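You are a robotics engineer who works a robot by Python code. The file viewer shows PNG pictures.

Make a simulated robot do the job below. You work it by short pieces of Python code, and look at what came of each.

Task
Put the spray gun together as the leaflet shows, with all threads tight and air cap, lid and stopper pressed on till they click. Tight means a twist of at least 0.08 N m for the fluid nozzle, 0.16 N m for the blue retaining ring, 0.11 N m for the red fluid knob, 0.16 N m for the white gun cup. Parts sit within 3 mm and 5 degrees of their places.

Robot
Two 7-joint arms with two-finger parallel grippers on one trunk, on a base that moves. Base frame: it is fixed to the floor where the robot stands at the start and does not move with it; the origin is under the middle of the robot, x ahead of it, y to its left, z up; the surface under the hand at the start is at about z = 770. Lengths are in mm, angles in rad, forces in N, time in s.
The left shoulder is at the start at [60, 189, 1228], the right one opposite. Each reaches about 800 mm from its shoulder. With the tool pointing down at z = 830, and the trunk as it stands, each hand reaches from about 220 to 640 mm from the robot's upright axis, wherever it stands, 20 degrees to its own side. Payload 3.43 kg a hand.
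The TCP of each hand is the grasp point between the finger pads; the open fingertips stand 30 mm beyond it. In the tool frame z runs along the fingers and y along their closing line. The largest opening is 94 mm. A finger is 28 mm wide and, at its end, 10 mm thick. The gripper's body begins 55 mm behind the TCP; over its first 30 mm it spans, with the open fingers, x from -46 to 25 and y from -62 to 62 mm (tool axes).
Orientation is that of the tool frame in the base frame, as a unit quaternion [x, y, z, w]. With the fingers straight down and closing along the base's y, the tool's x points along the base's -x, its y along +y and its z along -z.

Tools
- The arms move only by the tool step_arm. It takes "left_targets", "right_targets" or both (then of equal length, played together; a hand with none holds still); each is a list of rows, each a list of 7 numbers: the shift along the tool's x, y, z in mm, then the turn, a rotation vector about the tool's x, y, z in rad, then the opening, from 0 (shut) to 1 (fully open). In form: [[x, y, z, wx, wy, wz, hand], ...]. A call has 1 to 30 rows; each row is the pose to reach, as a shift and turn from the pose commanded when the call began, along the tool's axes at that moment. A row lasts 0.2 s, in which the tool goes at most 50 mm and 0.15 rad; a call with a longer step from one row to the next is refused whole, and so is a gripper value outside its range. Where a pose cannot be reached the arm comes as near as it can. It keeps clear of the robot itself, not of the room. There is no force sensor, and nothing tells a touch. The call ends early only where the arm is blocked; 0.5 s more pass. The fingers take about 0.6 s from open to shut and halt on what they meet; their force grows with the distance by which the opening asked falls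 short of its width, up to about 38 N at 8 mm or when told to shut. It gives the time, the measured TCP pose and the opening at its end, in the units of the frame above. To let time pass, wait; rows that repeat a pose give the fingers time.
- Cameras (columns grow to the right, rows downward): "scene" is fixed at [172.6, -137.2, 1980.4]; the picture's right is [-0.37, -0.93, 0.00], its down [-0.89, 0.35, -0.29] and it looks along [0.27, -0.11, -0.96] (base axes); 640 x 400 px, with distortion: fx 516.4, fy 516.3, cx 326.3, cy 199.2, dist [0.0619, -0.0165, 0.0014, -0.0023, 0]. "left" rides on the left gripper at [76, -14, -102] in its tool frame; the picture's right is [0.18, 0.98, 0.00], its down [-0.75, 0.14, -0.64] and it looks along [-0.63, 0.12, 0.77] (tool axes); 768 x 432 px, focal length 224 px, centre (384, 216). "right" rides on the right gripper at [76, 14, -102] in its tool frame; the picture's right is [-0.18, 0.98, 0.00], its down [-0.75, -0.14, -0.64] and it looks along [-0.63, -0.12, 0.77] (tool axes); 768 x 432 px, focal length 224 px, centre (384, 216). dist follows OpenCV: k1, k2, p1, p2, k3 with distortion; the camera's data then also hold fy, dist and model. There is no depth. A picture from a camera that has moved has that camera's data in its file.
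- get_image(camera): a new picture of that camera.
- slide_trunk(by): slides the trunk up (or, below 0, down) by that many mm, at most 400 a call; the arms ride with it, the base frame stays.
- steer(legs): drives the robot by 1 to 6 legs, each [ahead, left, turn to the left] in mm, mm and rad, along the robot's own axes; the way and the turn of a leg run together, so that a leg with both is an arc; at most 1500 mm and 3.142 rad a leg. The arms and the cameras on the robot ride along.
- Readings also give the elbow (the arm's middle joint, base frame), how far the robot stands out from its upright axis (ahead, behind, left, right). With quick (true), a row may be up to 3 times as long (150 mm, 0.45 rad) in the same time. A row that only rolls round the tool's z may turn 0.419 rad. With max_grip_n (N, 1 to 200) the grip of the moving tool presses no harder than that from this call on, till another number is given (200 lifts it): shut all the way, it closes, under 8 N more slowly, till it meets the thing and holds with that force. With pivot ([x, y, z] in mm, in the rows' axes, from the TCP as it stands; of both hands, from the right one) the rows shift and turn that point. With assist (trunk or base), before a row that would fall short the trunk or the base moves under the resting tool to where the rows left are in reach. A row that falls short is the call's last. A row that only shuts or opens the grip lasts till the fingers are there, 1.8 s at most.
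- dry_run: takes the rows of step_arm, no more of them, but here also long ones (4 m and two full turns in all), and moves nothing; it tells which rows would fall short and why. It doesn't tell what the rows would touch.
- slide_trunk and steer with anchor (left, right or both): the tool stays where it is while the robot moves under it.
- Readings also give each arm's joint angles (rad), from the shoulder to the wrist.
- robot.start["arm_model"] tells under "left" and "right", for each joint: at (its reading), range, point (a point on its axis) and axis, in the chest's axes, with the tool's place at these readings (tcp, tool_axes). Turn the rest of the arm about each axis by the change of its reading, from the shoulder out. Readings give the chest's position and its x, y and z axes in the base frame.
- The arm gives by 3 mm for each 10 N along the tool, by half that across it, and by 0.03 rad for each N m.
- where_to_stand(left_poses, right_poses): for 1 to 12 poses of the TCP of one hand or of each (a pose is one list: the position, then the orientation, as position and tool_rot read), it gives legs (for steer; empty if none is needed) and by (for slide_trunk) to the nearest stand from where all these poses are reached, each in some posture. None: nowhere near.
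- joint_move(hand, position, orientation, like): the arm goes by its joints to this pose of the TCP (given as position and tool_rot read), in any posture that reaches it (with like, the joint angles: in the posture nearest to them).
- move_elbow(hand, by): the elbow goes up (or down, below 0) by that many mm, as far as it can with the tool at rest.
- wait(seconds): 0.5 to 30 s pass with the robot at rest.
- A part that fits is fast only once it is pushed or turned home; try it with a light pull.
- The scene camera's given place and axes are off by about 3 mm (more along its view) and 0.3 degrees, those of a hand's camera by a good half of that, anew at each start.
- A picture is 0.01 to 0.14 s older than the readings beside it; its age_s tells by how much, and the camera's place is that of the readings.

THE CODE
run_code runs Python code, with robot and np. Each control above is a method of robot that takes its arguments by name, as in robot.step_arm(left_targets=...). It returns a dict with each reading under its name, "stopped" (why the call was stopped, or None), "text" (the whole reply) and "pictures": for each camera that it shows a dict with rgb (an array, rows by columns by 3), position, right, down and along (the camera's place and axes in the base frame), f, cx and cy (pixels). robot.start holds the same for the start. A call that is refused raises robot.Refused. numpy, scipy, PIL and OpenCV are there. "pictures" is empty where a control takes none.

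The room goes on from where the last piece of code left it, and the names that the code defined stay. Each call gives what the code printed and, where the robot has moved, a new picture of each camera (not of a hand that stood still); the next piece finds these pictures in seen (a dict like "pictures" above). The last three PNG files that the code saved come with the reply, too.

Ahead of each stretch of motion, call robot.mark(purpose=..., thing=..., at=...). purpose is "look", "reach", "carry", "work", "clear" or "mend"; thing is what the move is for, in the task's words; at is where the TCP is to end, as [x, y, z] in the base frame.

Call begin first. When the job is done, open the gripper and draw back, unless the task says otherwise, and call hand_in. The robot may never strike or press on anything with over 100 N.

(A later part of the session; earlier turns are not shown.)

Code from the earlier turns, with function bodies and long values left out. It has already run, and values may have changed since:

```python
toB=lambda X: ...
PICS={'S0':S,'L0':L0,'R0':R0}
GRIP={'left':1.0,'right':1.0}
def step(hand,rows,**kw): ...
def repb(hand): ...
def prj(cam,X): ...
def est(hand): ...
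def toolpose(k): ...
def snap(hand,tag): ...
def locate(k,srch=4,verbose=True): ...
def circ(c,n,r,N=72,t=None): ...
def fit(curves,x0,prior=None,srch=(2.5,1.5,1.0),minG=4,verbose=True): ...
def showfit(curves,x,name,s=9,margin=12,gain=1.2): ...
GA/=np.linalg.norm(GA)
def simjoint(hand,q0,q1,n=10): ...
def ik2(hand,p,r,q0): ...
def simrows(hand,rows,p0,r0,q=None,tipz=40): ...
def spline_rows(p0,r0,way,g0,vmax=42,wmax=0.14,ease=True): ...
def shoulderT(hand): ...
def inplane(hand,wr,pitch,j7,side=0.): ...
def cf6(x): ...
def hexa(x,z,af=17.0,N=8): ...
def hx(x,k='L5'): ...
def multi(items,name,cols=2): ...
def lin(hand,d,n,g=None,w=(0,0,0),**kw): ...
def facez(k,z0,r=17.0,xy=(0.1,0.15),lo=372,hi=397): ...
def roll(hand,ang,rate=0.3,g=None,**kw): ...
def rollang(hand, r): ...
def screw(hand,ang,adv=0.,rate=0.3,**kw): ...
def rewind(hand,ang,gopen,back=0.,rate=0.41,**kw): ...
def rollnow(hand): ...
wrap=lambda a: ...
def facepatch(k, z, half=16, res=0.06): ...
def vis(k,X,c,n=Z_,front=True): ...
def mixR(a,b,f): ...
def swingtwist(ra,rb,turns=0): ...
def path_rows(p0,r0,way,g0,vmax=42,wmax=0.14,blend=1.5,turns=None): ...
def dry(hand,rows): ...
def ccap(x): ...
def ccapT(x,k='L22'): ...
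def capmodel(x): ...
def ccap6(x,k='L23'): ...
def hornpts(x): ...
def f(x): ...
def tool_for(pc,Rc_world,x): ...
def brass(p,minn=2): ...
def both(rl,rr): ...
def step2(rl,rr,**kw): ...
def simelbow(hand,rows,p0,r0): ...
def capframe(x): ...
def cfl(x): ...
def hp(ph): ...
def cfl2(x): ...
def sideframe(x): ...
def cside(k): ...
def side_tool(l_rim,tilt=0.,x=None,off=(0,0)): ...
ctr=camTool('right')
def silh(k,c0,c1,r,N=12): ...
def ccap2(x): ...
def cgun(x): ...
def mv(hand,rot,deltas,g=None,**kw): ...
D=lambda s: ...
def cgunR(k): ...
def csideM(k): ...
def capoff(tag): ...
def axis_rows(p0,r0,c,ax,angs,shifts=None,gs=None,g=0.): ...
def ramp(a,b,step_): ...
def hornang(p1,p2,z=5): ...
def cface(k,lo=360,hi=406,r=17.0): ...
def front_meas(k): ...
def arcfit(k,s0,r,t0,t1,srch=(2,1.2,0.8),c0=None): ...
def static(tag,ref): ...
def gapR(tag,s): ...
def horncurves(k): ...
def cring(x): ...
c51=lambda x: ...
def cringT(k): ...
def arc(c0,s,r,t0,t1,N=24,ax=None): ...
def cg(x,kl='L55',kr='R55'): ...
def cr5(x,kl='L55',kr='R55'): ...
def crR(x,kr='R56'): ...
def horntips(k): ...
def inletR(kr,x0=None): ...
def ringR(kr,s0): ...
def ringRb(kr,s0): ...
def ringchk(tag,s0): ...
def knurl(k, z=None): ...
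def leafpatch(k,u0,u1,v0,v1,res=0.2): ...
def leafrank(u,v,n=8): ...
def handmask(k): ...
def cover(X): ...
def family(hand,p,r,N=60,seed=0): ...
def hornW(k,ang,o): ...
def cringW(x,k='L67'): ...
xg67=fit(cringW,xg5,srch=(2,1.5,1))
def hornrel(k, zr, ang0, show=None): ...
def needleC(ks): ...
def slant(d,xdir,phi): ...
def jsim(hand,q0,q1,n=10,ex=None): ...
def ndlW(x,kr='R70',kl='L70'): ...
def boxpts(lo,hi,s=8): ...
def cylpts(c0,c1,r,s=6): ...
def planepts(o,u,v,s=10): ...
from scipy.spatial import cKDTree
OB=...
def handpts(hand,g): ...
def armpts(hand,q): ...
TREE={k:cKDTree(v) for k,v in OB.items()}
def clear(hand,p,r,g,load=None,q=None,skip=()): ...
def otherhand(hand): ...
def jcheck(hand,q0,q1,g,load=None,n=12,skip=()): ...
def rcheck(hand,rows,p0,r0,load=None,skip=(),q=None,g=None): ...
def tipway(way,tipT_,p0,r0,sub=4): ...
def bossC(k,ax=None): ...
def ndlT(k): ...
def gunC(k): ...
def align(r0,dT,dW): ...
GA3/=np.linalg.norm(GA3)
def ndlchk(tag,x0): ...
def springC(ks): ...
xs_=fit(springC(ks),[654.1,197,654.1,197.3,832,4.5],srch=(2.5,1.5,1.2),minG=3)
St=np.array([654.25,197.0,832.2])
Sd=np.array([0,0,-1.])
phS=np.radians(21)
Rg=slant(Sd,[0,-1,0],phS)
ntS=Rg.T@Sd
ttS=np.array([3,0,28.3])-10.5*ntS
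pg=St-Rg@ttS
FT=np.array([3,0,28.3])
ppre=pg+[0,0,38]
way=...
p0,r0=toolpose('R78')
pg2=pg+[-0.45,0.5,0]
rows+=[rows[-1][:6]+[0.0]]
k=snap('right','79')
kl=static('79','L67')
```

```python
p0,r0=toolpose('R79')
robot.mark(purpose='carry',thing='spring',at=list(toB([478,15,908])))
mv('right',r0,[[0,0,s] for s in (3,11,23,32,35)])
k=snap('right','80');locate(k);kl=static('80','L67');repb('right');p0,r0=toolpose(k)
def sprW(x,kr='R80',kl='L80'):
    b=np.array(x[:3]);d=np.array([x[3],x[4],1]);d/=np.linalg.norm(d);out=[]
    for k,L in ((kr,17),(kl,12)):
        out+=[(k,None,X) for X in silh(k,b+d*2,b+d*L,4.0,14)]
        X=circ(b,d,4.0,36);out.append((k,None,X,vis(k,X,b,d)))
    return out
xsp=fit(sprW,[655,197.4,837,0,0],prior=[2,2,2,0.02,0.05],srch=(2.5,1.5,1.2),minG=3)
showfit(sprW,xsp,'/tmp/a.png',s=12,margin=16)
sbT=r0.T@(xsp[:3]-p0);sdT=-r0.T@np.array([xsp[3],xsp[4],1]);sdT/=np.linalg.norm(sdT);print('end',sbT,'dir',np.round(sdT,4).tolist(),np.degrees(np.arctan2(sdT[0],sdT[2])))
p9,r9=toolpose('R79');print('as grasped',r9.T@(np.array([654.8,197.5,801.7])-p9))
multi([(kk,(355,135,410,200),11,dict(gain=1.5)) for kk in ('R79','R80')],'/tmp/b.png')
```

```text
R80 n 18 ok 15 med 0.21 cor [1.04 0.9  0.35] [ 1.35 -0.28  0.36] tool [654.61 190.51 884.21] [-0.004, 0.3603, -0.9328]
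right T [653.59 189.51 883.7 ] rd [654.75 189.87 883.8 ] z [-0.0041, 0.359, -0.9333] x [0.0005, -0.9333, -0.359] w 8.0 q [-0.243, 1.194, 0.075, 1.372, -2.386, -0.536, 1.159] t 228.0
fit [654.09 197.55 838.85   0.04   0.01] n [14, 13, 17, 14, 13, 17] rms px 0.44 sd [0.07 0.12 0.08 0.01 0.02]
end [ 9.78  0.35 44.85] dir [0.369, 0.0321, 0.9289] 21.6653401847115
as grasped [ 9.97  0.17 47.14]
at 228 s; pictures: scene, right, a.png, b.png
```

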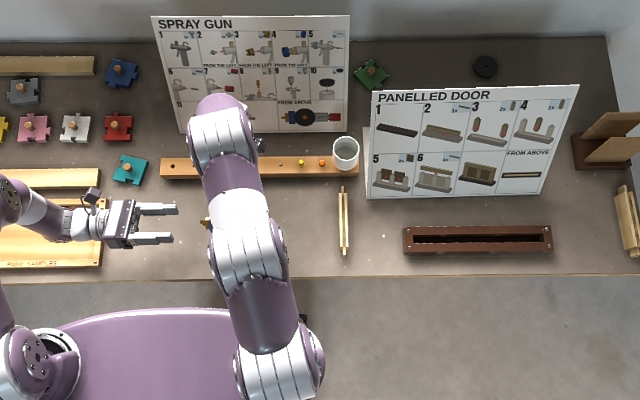

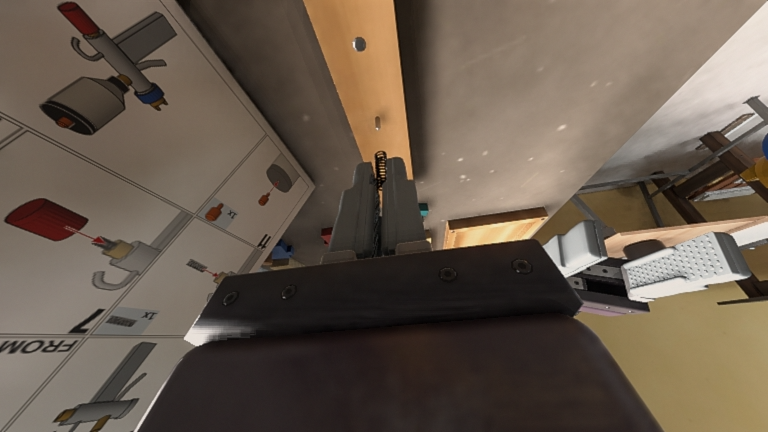

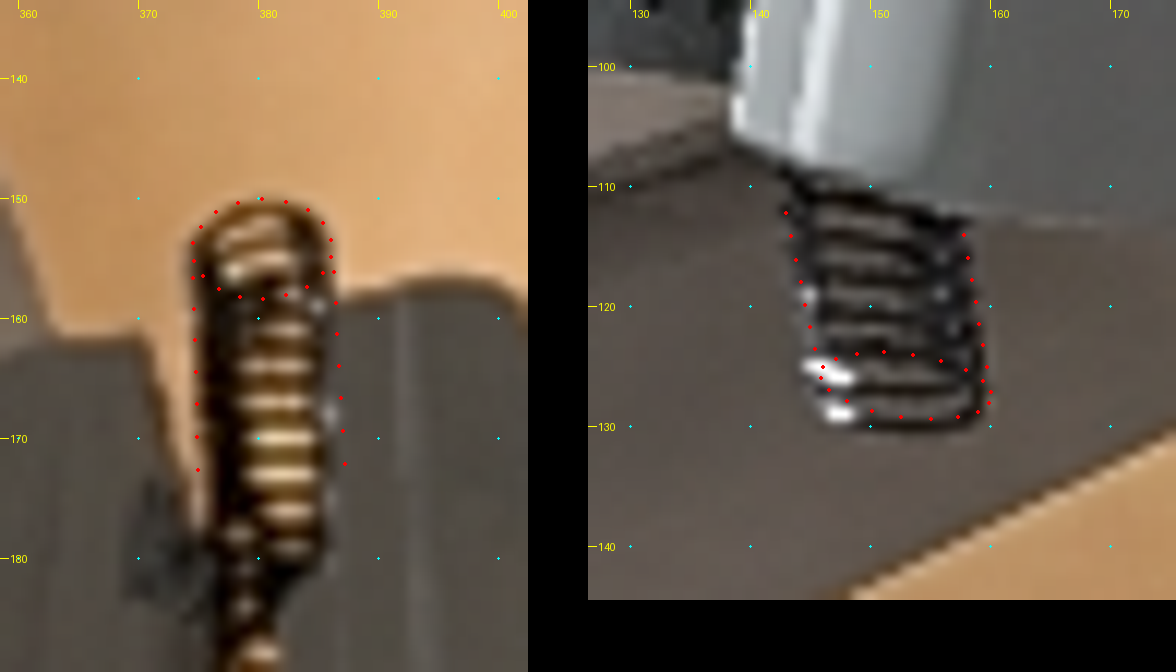

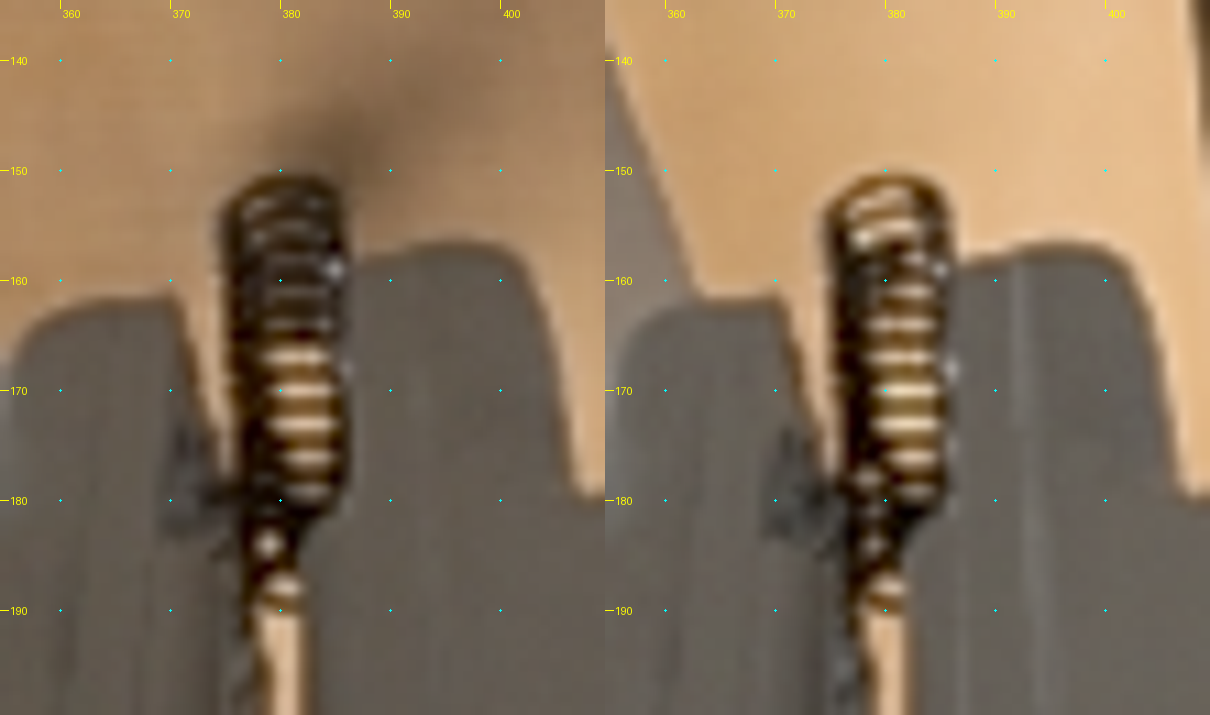

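```python
sbT=np.array([9.7,0.15,46.0]);sdT=np.array([0.361,0,0.932]);sdT/=np.linalg.norm(sdT)
Ri=slant(GA3,[-1,0,0],np.arcsin(sdT[0]));RB=np.array([485.9,50,908.8]);e_in=RB-GA3*24
p0,r0=toolpose('R80')
way=tipway([([640,172,885],mixR(r0,Ri,0.1),0),([545,20,938],mixR(r0,Ri,0.8),0),(e_in+[10,-12,8],mixR(r0,Ri,0.97),0),(e_in,Ri,0,14)],sbT,p0,r0)
rows=path_rows(p0,r0,way,0.,vmax=42,wmax=0.135,blend=2.5)
loadS=cylpts(sbT,sbT-sdT*20,4,3)
del TREE['spring']
rcheck('right',rows,p0,r0,loadS,g=0.085);dry('right',rows)
```

```text
0 [653. 186. 890.] [-0.23  1.2   0.07  1.36 -2.38 -0.56  1.17]  [(42, 'rack'), (72, 'table'), (90, 'gun')]
1 [650. 174. 907.] [-0.18  1.15  0.07  1.4  -2.34 -0.62  1.15]  [(58, 'rack'), (88, 'table'), (94, 'gun')]
2 [643. 156. 924.] [-0.11  1.11  0.08  1.45 -2.28 -0.71  1.13]  [(77, 'rack'), (92, 'gun'), (107, 'table')]
3 [636. 138. 933.] [-0.04  1.11  0.08  1.48 -2.23 -0.79  1.12]  [(87, 'rack'), (92, 'gun'), (101, 'cup')]
4 [629. 120. 936.] [ 0.03  1.12  0.08  1.49 -2.19 -0.87  1.12]  [(88, 'cup'), (88, 'gun'), (92, 'rack')]
5 [622. 102. 938.] [ 0.1   1.14  0.08  1.5  -2.15 -0.96  1.14]  [(81, 'cup'), (84, 'gun'), (89, 'boss')]
6 [614.  85. 940.] [ 0.17  1.16  0.08  1.5  -2.13 -1.03  1.15]  [(81, 'cup'), (81, 'gun'), (82, 'leafD')]
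7 [605.  67. 942.] [ 0.23  1.18  0.08  1.51 -2.11 -1.11  1.18]  [(60, 'cup'), (73, 'leafD'), (82, 'gun')]
8 [596.  50. 944.] [ 0.3   1.21  0.08  1.52 -2.09 -1.18  1.21]  [(45, 'cup'), (71, 'leafD'), (78, 'gun')]
9 [587.  34. 945.] [ 0.37  1.24  0.08  1.52 -2.08 -1.25  1.25]  [(39, 'cup'), (67, 'leafD'), (71, 'gun')]
10 [577.  17. 946.] [ 0.44  1.27  0.08  1.53 -2.07 -1.31  1.28]  [(37, 'cup'), (53, 'leafD'), (67, 'gun')]
11 [566.   1. 947.] [ 0.5   1.3   0.08  1.54 -2.06 -1.37  1.33]  [(33, 'cup'), (52, 'leafD'), (63, 'gun')]
12 [555. -14. 948.] [ 0.57  1.33  0.08  1.55 -2.05 -1.42  1.37]  [(27, 'cup'), (60, 'leafD'), (61, 'boss')]
13 [540. -24. 943.] [ 0.63  1.37  0.09  1.58 -2.04 -1.45  1.4 ]  [(39, 'cup'), (54, 'boss'), (59, 'gun')]
14 [520. -29. 934.] [ 0.7   1.42  0.09  1.61 -2.03 -1.48  1.41]  [(40, 'boss'), (53, 'gun'), (59, 'stile')]
15 [500. -30. 924.] [ 0.75  1.48  0.09  1.64 -2.02 -1.48  1.41]  [(26, 'boss'), (47, 'gun'), (48, 'stile')]
16 [487. -27. 915.] [ 0.79  1.52  0.09  1.67 -2.   -1.48  1.41]  [(17, 'boss'), (39, 'stile'), (42, 'gun')]
17 [481. -22. 911.] [ 0.8   1.54  0.09  1.68 -1.99 -1.48  1.4 ]  [(12, 'boss'), (34, 'stile'), (38, 'gun')]
18 [479. -20. 910.] [ 0.8   1.55  0.1   1.69 -1.99 -1.48  1.39]  [(10, 'boss'), (33, 'stile'), (37, 'gun')]
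19 rows: every row is in reach
at 228 s; pictures: scene
```

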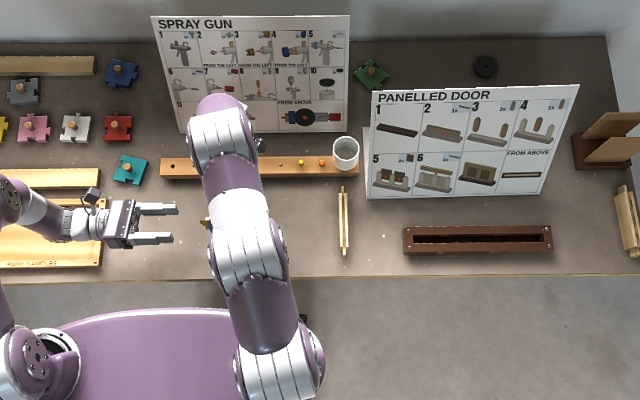

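```python
way=tipway([([638,172,890],mixR(r0,Ri,0.1),0),([538,18,945],mixR(r0,Ri,0.8),0),(e_in+[10,-12,8],mixR(r0,Ri,0.97),0),(e_in,Ri,0,14)],sbT,p0,r0)
rows=path_rows(p0,r0,way,0.,vmax=42,wmax=0.135,blend=2.5)
step('right',rows)
def gunC2(k):
    def c(x):
        o=np.array(x[:3]);a=np.array([x[3],1,x[4]]);a/=np.linalg.norm(a)
        Xr=circ(o+a*x[5],a,21.3,90);u,v=prj(k,Xr).T
        Xb=circ(o+a*14.5,a,15,60);ub,vb=prj(k,Xb).T
        X0=circ(o,a,8.45,48);u0,v0=prj(k,X0).T;m0=~((np.abs(u0-u0.mean())<5)&(v0>v0.mean()))&(v0<158)
        X1=circ(o,a,5,32);u1,v1=prj(k,X1).T;m1=~((np.abs(u1-u1.mean())<4)&(v1>v1.mean()))&(v1<158)
        s=silh(k,o+a*18,o+a*95,15,24);up=s[0] if s[0][0,2]>s[1][0,2] else s[1];dn=s[1] if s[0][0,2]>s[1][0,2] else s[0]
        return [(k,None,X0,m0),(k,None,X1,m1),(k,None,Xr,(v>2)&((np.abs(u-u.mean())>19)|(v<v.mean()))),(k,None,up),(k,None,dn[16:]),(k,None,Xb,(vb<vb.mean())&(vb<158))]
    return c
def sprchk(tag,x0):
    k=snap('right',tag);locate(k);kl=static(tag,'L67');repb('right');p0,r0=toolpose(k)
    x=fit(gunC2(k),[*x0],prior=[2,0.05,2,0.003,0.03,3],srch=(2.5,1.5,1),minG=3);print(np.round(x[3:],4).tolist())
    e=p0+r0@sbT;d=r0@sdT;print('spring dir',np.round(d,4).tolist(),'end',e,'line at boss',e+d*(50-e[1])/d[1])
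    multi([(k,(345,100,415,190),10,dict(gain=1.4,pts=np.vstack([prj(k,c[2])[::3] for c in gunC2(k)(x)]+[prj(ctr,circ(sbT,sdT,4,12))]))),(kl,(345,60,425,170),7.5,dict(gain=1.3,pts=prj(kl,circ(xg67+GA*18.2,GA,14.25,12))))],'/tmp/a.png')
    return x
xg81=sprchk('81',[486,50,908.5,-0.008,-0.014,105.2])
```

```text
R81 no specks
right T [478.44 -21.69 909.62] rd [478.53 -20.86 909.2 ] z [0.3519, 0.9359, -0.0126] x [-0.936, 0.3519, -0.0067] w 8.0 q [0.805, 1.435, 0.309, 1.576, -1.995, -1.487, 1.401] t 232.9
fit [486.88  49.98 908.2   -0.03  -0.02 105.03] n [37, 25, 55, 21, 8, 27] rms px 0.39 sd [0.06 0.06 0.04 0.   0.   0.84]
[-0.0326, -0.017, 105.0263]
spring dir [-0.0099, 0.9999, -0.0142] end [485.55  24.77 909.13] line at boss [485.31  50.   908.77]
at 233 s; pictures: scene, right, a.png
```

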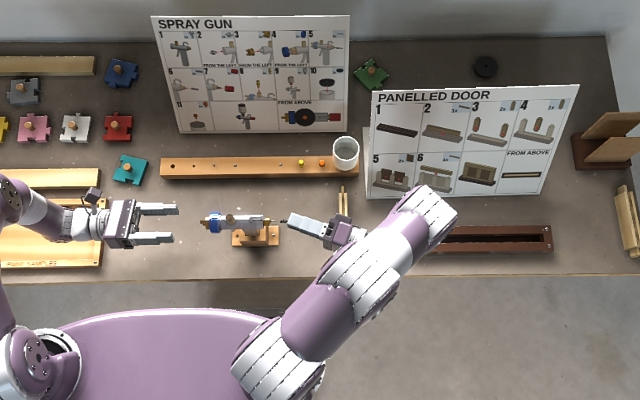

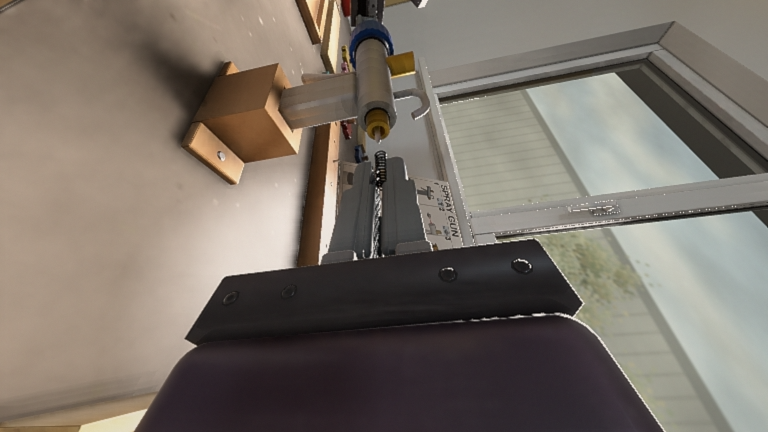

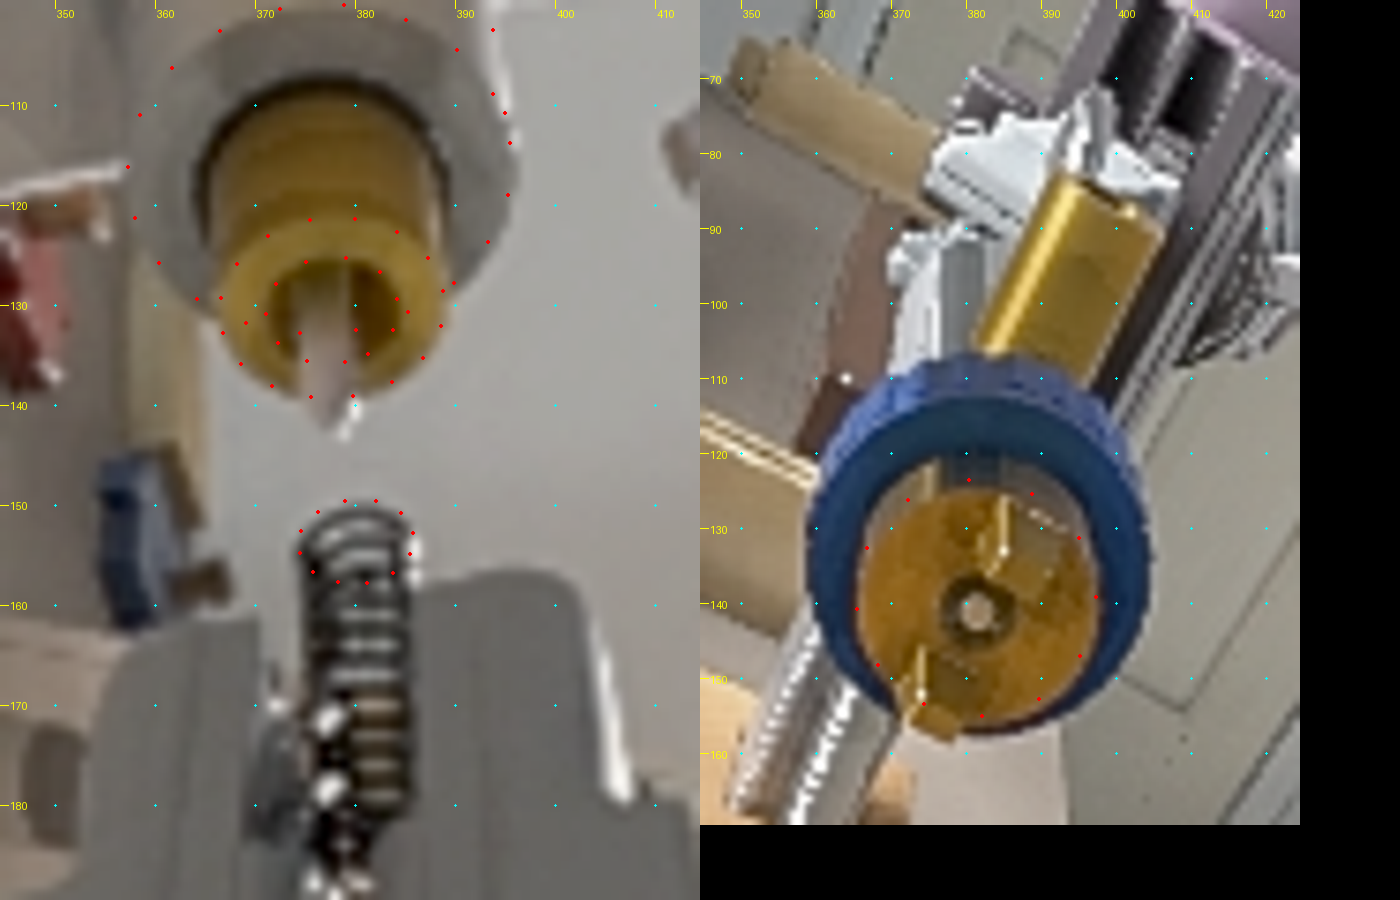

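```python
def avgscene(n=6):
    ims=[robot.get_image(camera='scene')['pictures']['scene'] for i in range(n)]
    return dict(ims[0],rgb=np.mean([i['rgb'].astype(float) for i in ims],0).round().astype(np.uint8),hand='scene')
PICS['S81']=avgscene()
p0,r0=toolpose('R81');e=p0+r0@sbT;d=r0@sdT
def sceneCyl(k,c0,c1,r):
    return fit(lambda x:[(k,None,X) for X in silh(k,np.array(c0)+[x[0],0,0],np.array(c1)+[x[0],0,0],x[1],10)],[0,r],srch=(1.5,1,1),minG=2,verbose=False)
for k in ('S71','S81'):
    print(k,'boss',sceneCyl(k,[486,53,908.5],[486,61,908.5],8.45),'barrel rear',sceneCyl(k,[486,68,908.4],[486,80,908.4],15),'barrel front',sceneCyl(k,[486,138,907.8],[486,150,907.8],15),'ring',sceneCyl(k,[486,158,907.7],[486,169,907.7],21.3))
print('spring',sceneCyl('S81',[486,11,909],[486,22,909],4))
multi([('S81',(245,205,305,237),24,dict(gain=1.0,pts=prj('S81',[[486,l,908.7] for l in (64.5,50,37.3,24.8,10)])))],'/tmp/b.png')
multi([('R71',(210,10,320,125),7,dict(gain=1.3)),('R81',(175,55,310,190),6,dict(gain=1.3))],'/tmp/a.png')
```

```text
S71 boss [-1.13  7.93] barrel rear [-0.38 15.02] barrel front [-0.57 14.77] ring [-3741.51 -3619.17]
S81 boss [-0.75  8.15] barrel rear [-0.51 15.21] barrel front [-0.79 15.17] ring [-0.47 22.44]
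spring [-0.5   2.66]
at 233 s; pictures: b.png, a.png
```

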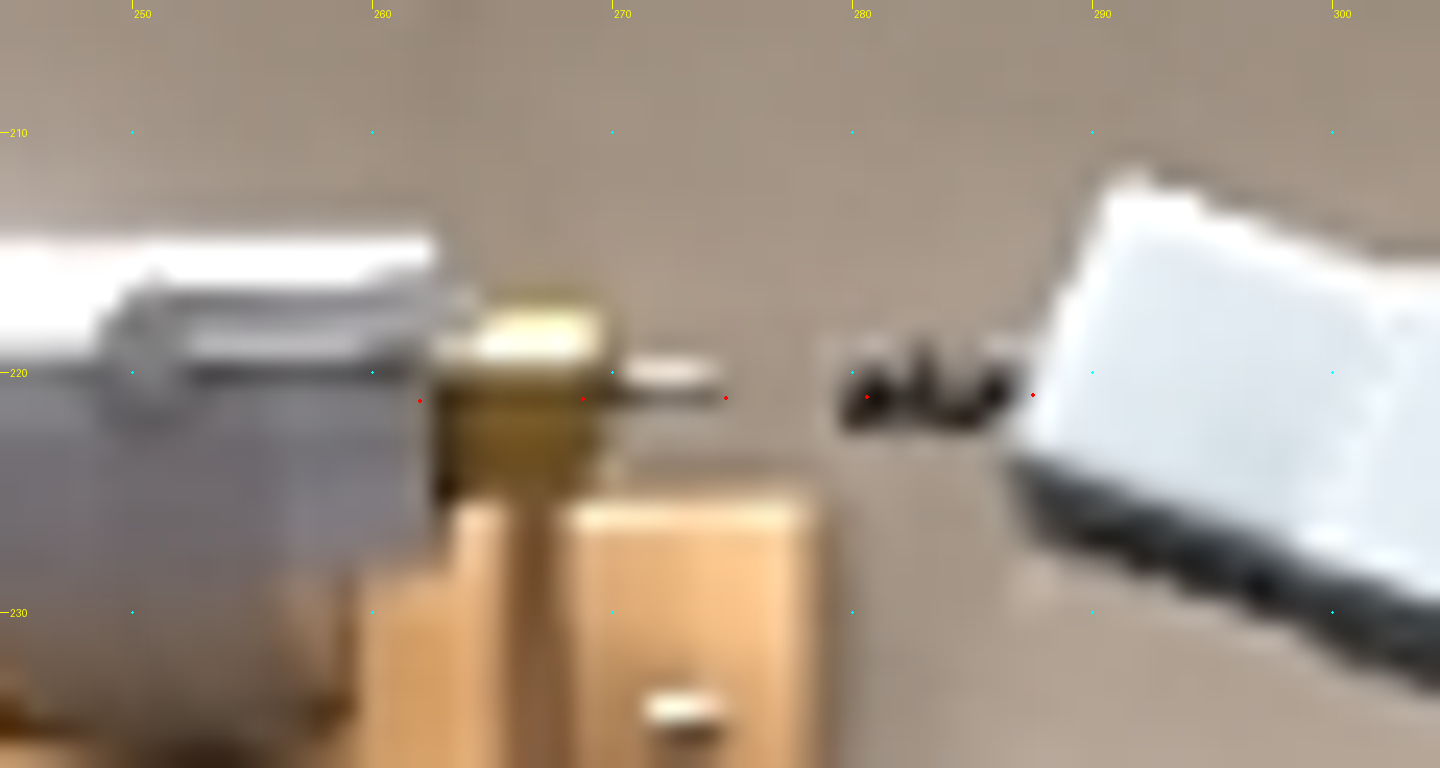

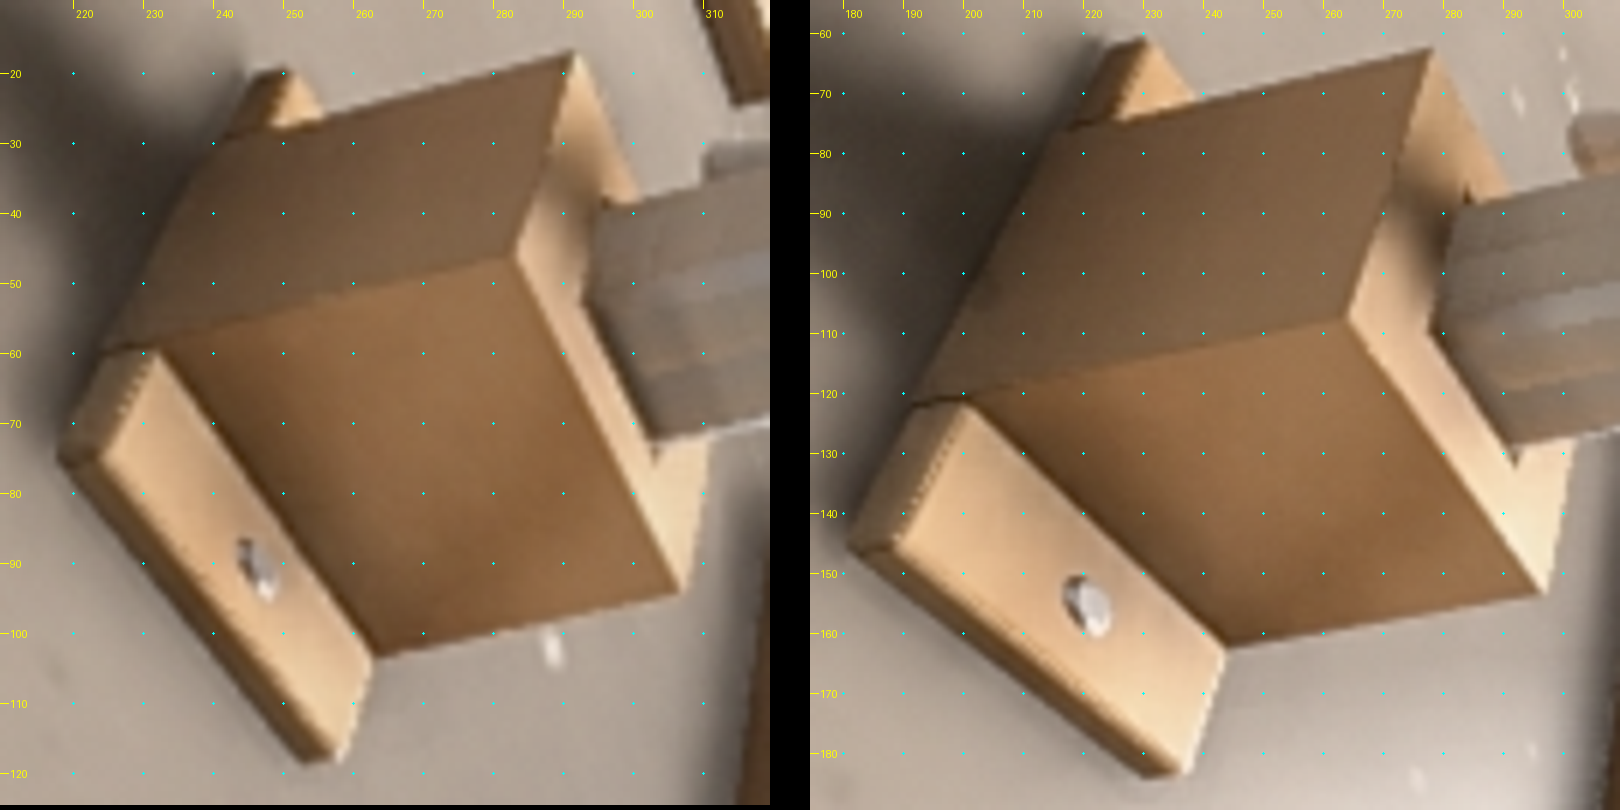

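```python
c=np.array([0.6,0,-0.8])
mv('right',r0,[c+GA3*s for s in (3,8,13,17,20)])
xg82=sprchk('82',[486,50,908.3,-0.02,-0.016,105.2])
PICS['S82']=avgscene(4)
multi([('S82',(245,205,305,237),16,dict(gain=1.0)),('R82',(355,125,410,190),12,dict(gain=1.5))],'/tmp/b.png')
```

```text
R82 no specks
right T [479.9   -3.   908.29] rd [478.57  -1.36 908.8 ] z [0.3519, 0.936, -0.0096] x [-0.936, 0.3519, -0.0061] w 8.0 q [0.754, 1.428, 0.332, 1.602, -1.943, -1.478, 1.358] t 234.1
fit [485.33  50.01 907.99  -0.02  -0.02 102.49] n [34, 19, 57, 16, 7, 12] rms px 0.42 sd [0.08 0.05 0.06 0.   0.   0.59]
[-0.0164, -0.0167, 102.4932]
spring dir [-0.0099, 0.9999, -0.0111] end [487.    43.47 907.94] line at boss [486.94  50.   907.86]
at 234 s; pictures: scene, right, a.png, b.png
```

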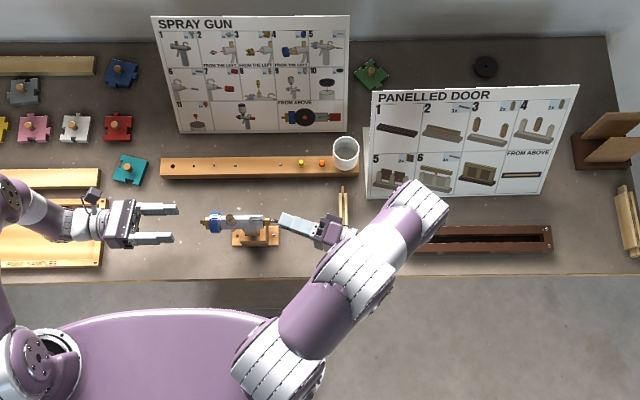

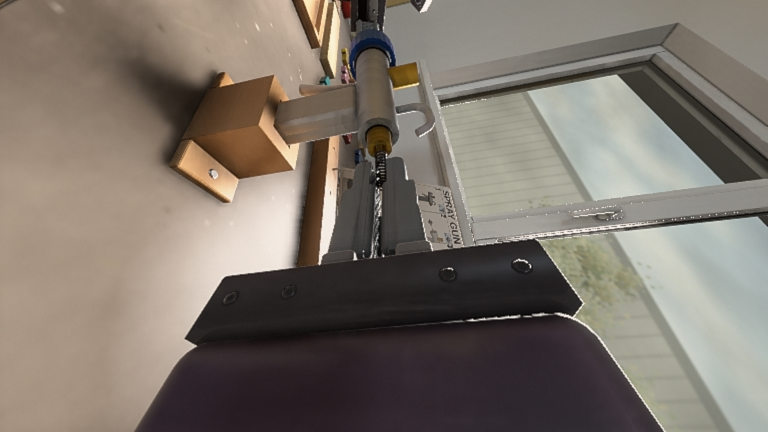

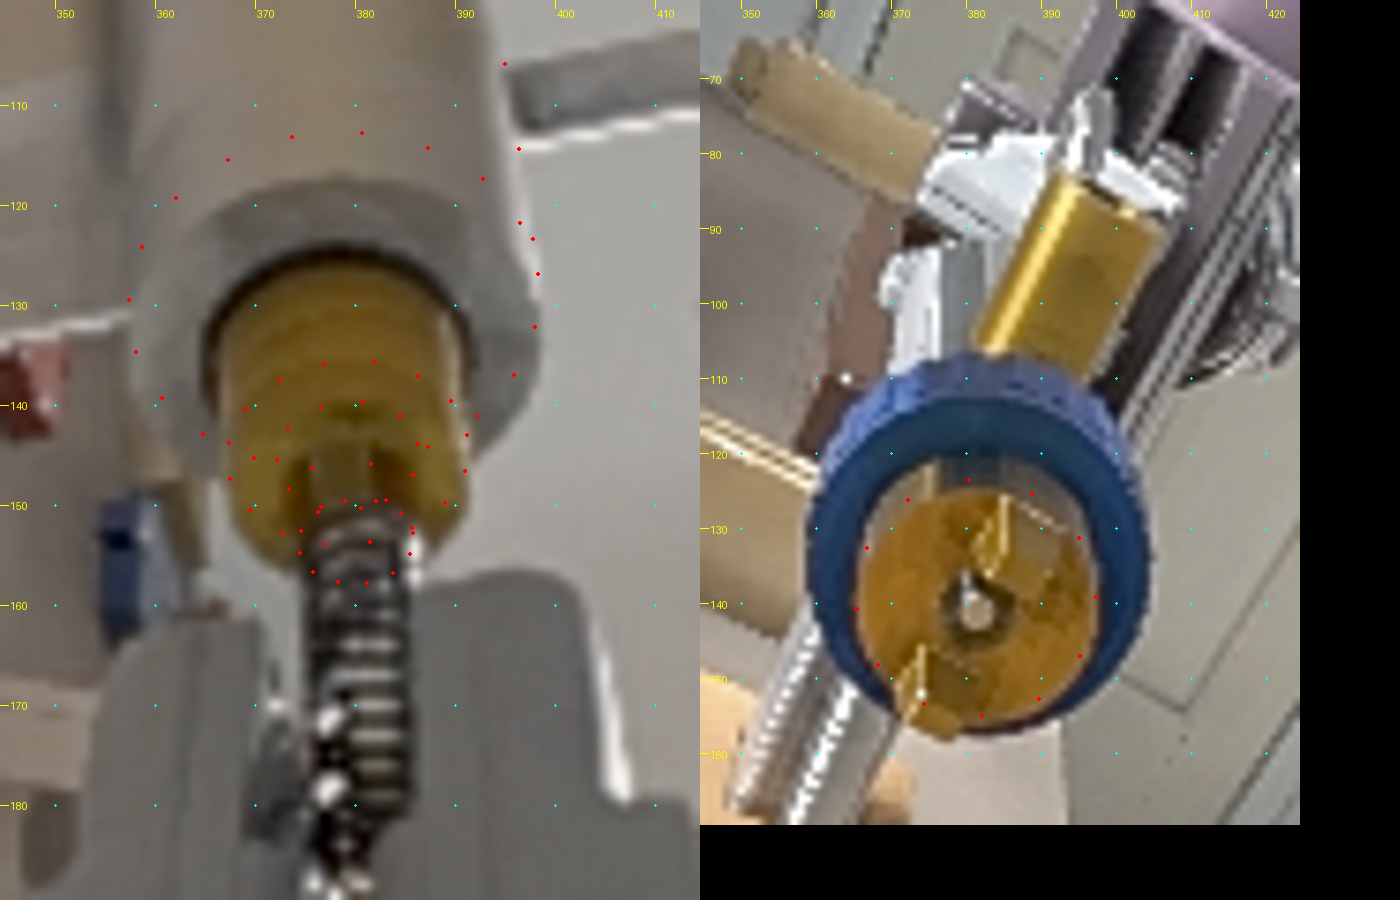

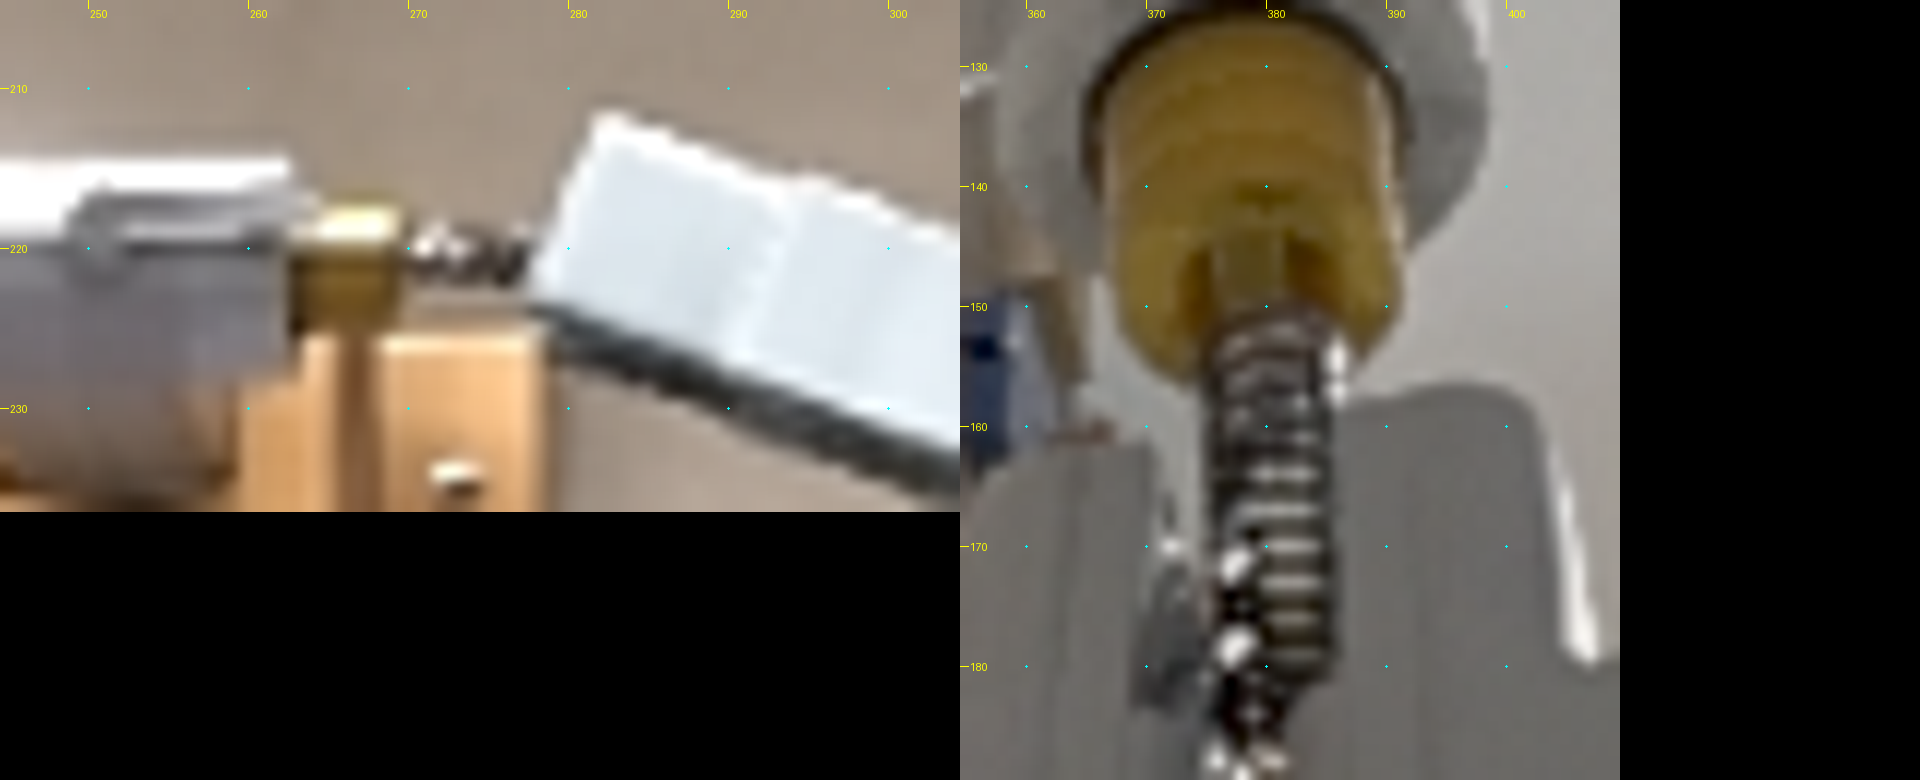

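```python
mv('right',r0,[GA3*s+[0,0,-0.1] for s in (2.5,6.5,10.5,14.5,17,18.5)])
k=snap('right','83');kl=static('83','L67');repb('right');PICS['S83']=avgscene(4)
multi([('S83',(245,205,305,237),13,dict(gain=1.0)),('R83',(355,135,410,200),11,dict(gain=1.5)),(kl,(345,90,425,170),7.5,dict(gain=1.3,pts=prj(kl,circ(xg67+GA*18.2,GA,14.25,12))))],'/tmp/b.png',cols=3)
```

```text
right T [479.6    7.09 907.64] rd [479.28   6.61 907.  ] z [0.3615, 0.9323, -0.0107] x [-0.9323, 0.3614, -0.0135] w 8.2 q [0.723, 1.419, 0.351, 1.623, -1.895, -1.475, 1.318] t 235.8
at 236 s; pictures: scene, right
```

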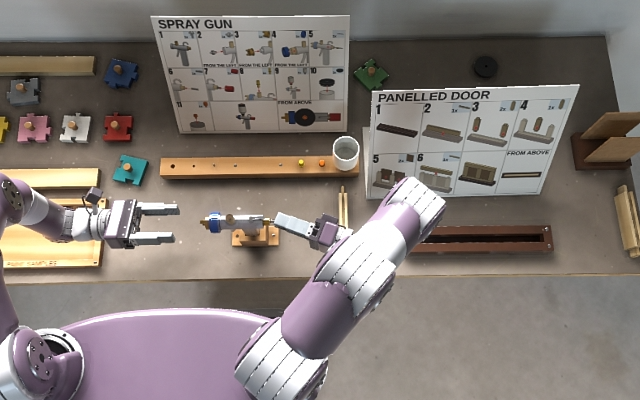

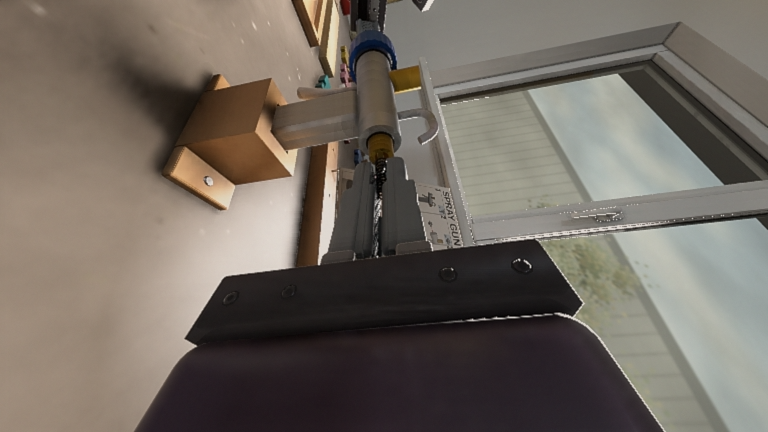

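```python
multi([('R82',(355,125,410,200),11,dict(gain=1.6)),('R83',(355,125,410,200),11,dict(gain=1.6))],'/tmp/a.png')
multi([('S82',(245,205,305,237),13,dict(gain=1.0)),('S83',(245,205,305,237),13,dict(gain=1.0)),('L82',(345,90,425,170),7,dict(gain=1.3,pts=prj(kl,circ(xg67+GA*18.2,GA,14.25,12)))),(kl,(345,90,425,170),7,dict(gain=1.3,pts=prj(kl,circ(xg67+GA*18.2,GA,14.25,12))))],'/tmp/c.png')
```

```text
at 236 s; pictures: a.png, c.png
```

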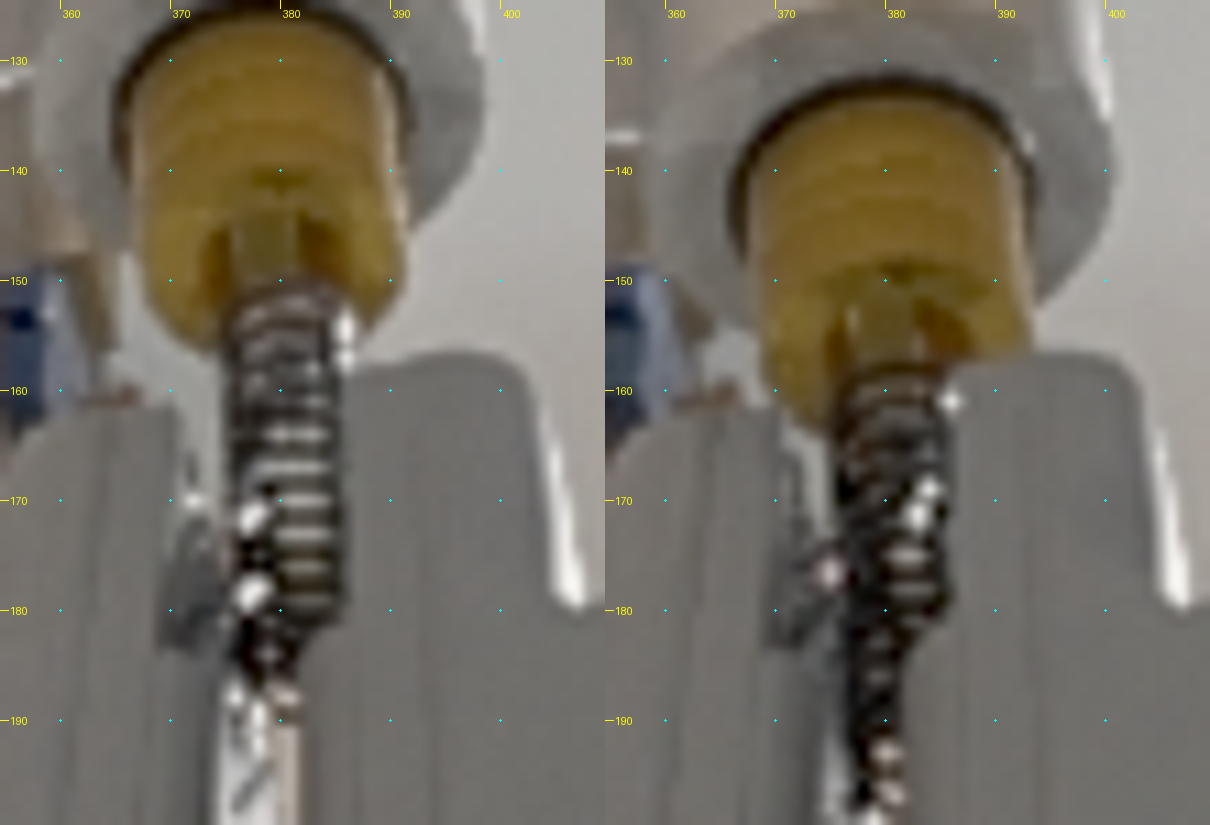

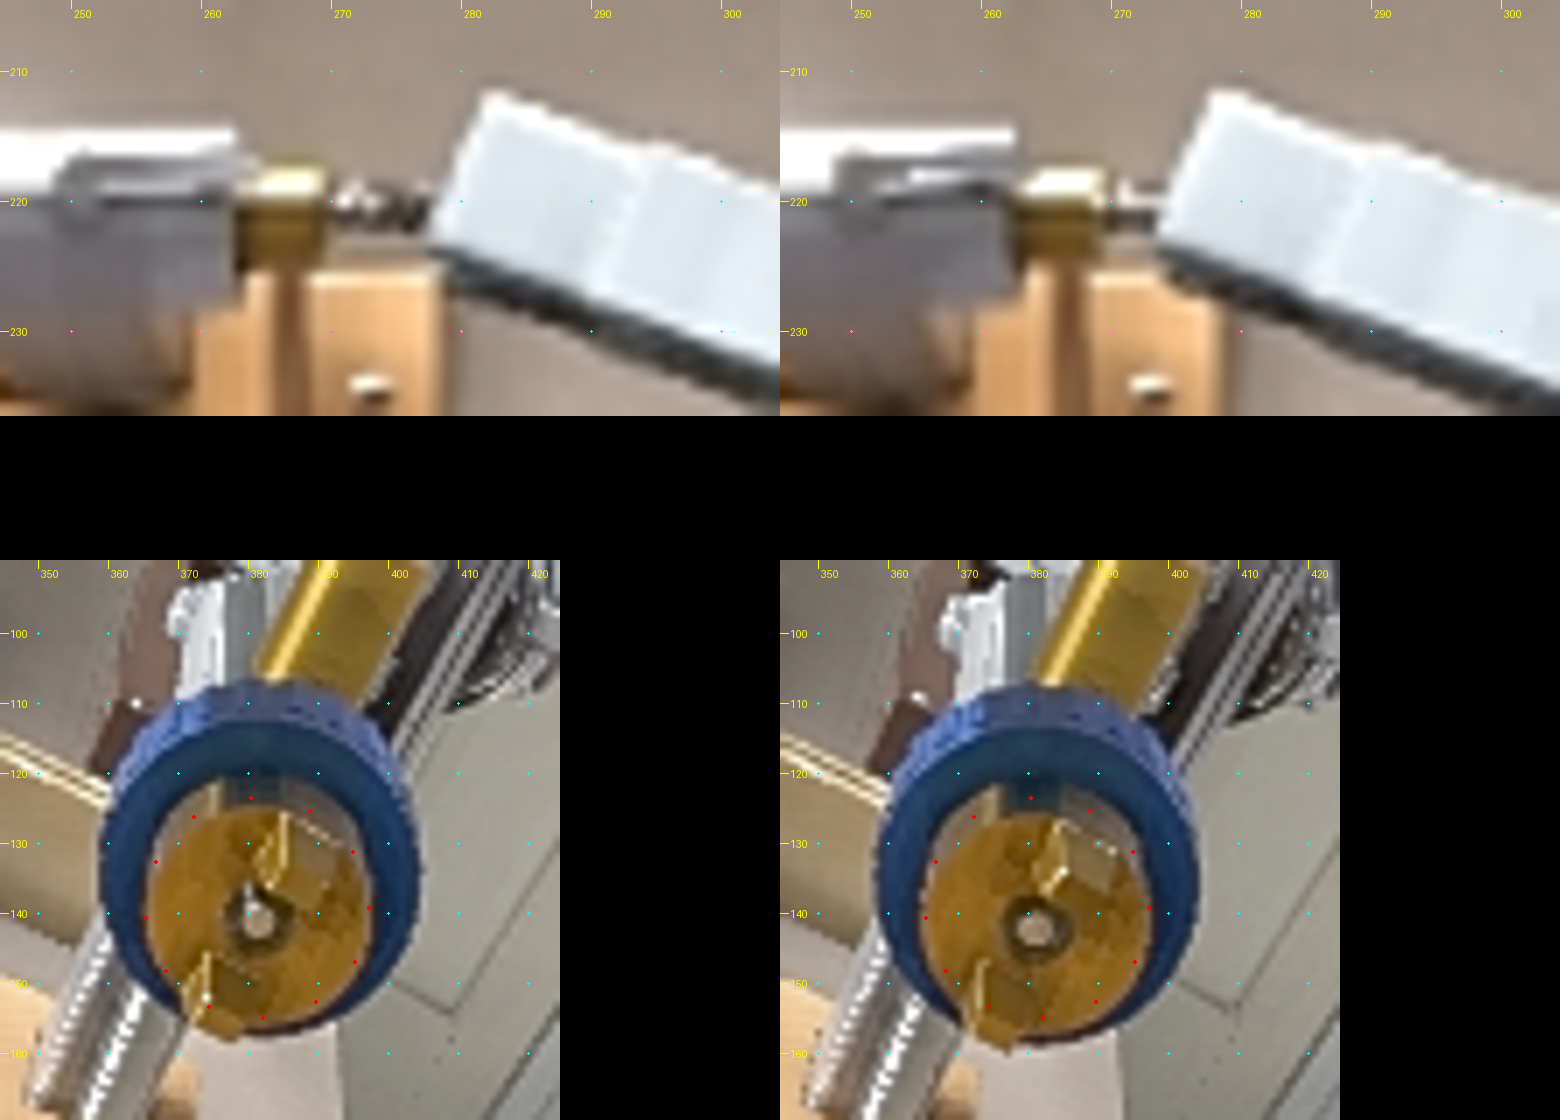

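```python
robot.mark(purpose='mend',thing='spring',at=list(toB([478,5,908])))
r0=est('right')[1]
mv('right',r0,[-GA3*4,-GA3*9,-GA3*11+[-0.6,0,0],-GA3*11+[-1.3,0,0]])
k=snap('right','84');kl=static('84','L67');repb('right');PICS['S84']=avgscene(4)
multi([('R83',(355,125,410,210),10,dict(gain=1.6)),('R84',(355,125,410,210),10,dict(gain=1.6))],'/tmp/a.png')
multi([('S83',(255,210,290,232),22,dict(gain=1.0,grid=5)),('S84',(255,210,290,232),22,dict(gain=1.0,grid=5))],'/tmp/c.png')
```

```text
right T [478.09   5.62 908.02] rd [478.55   6.55 908.6 ] z [0.3541, 0.9352, -0.0092] x [-0.9352, 0.354, -0.0087] w 8.0 q [0.737, 1.426, 0.346, 1.611, -1.922, -1.477, 1.337] t 236.7
at 237 s; pictures: scene, a.png, c.png
```

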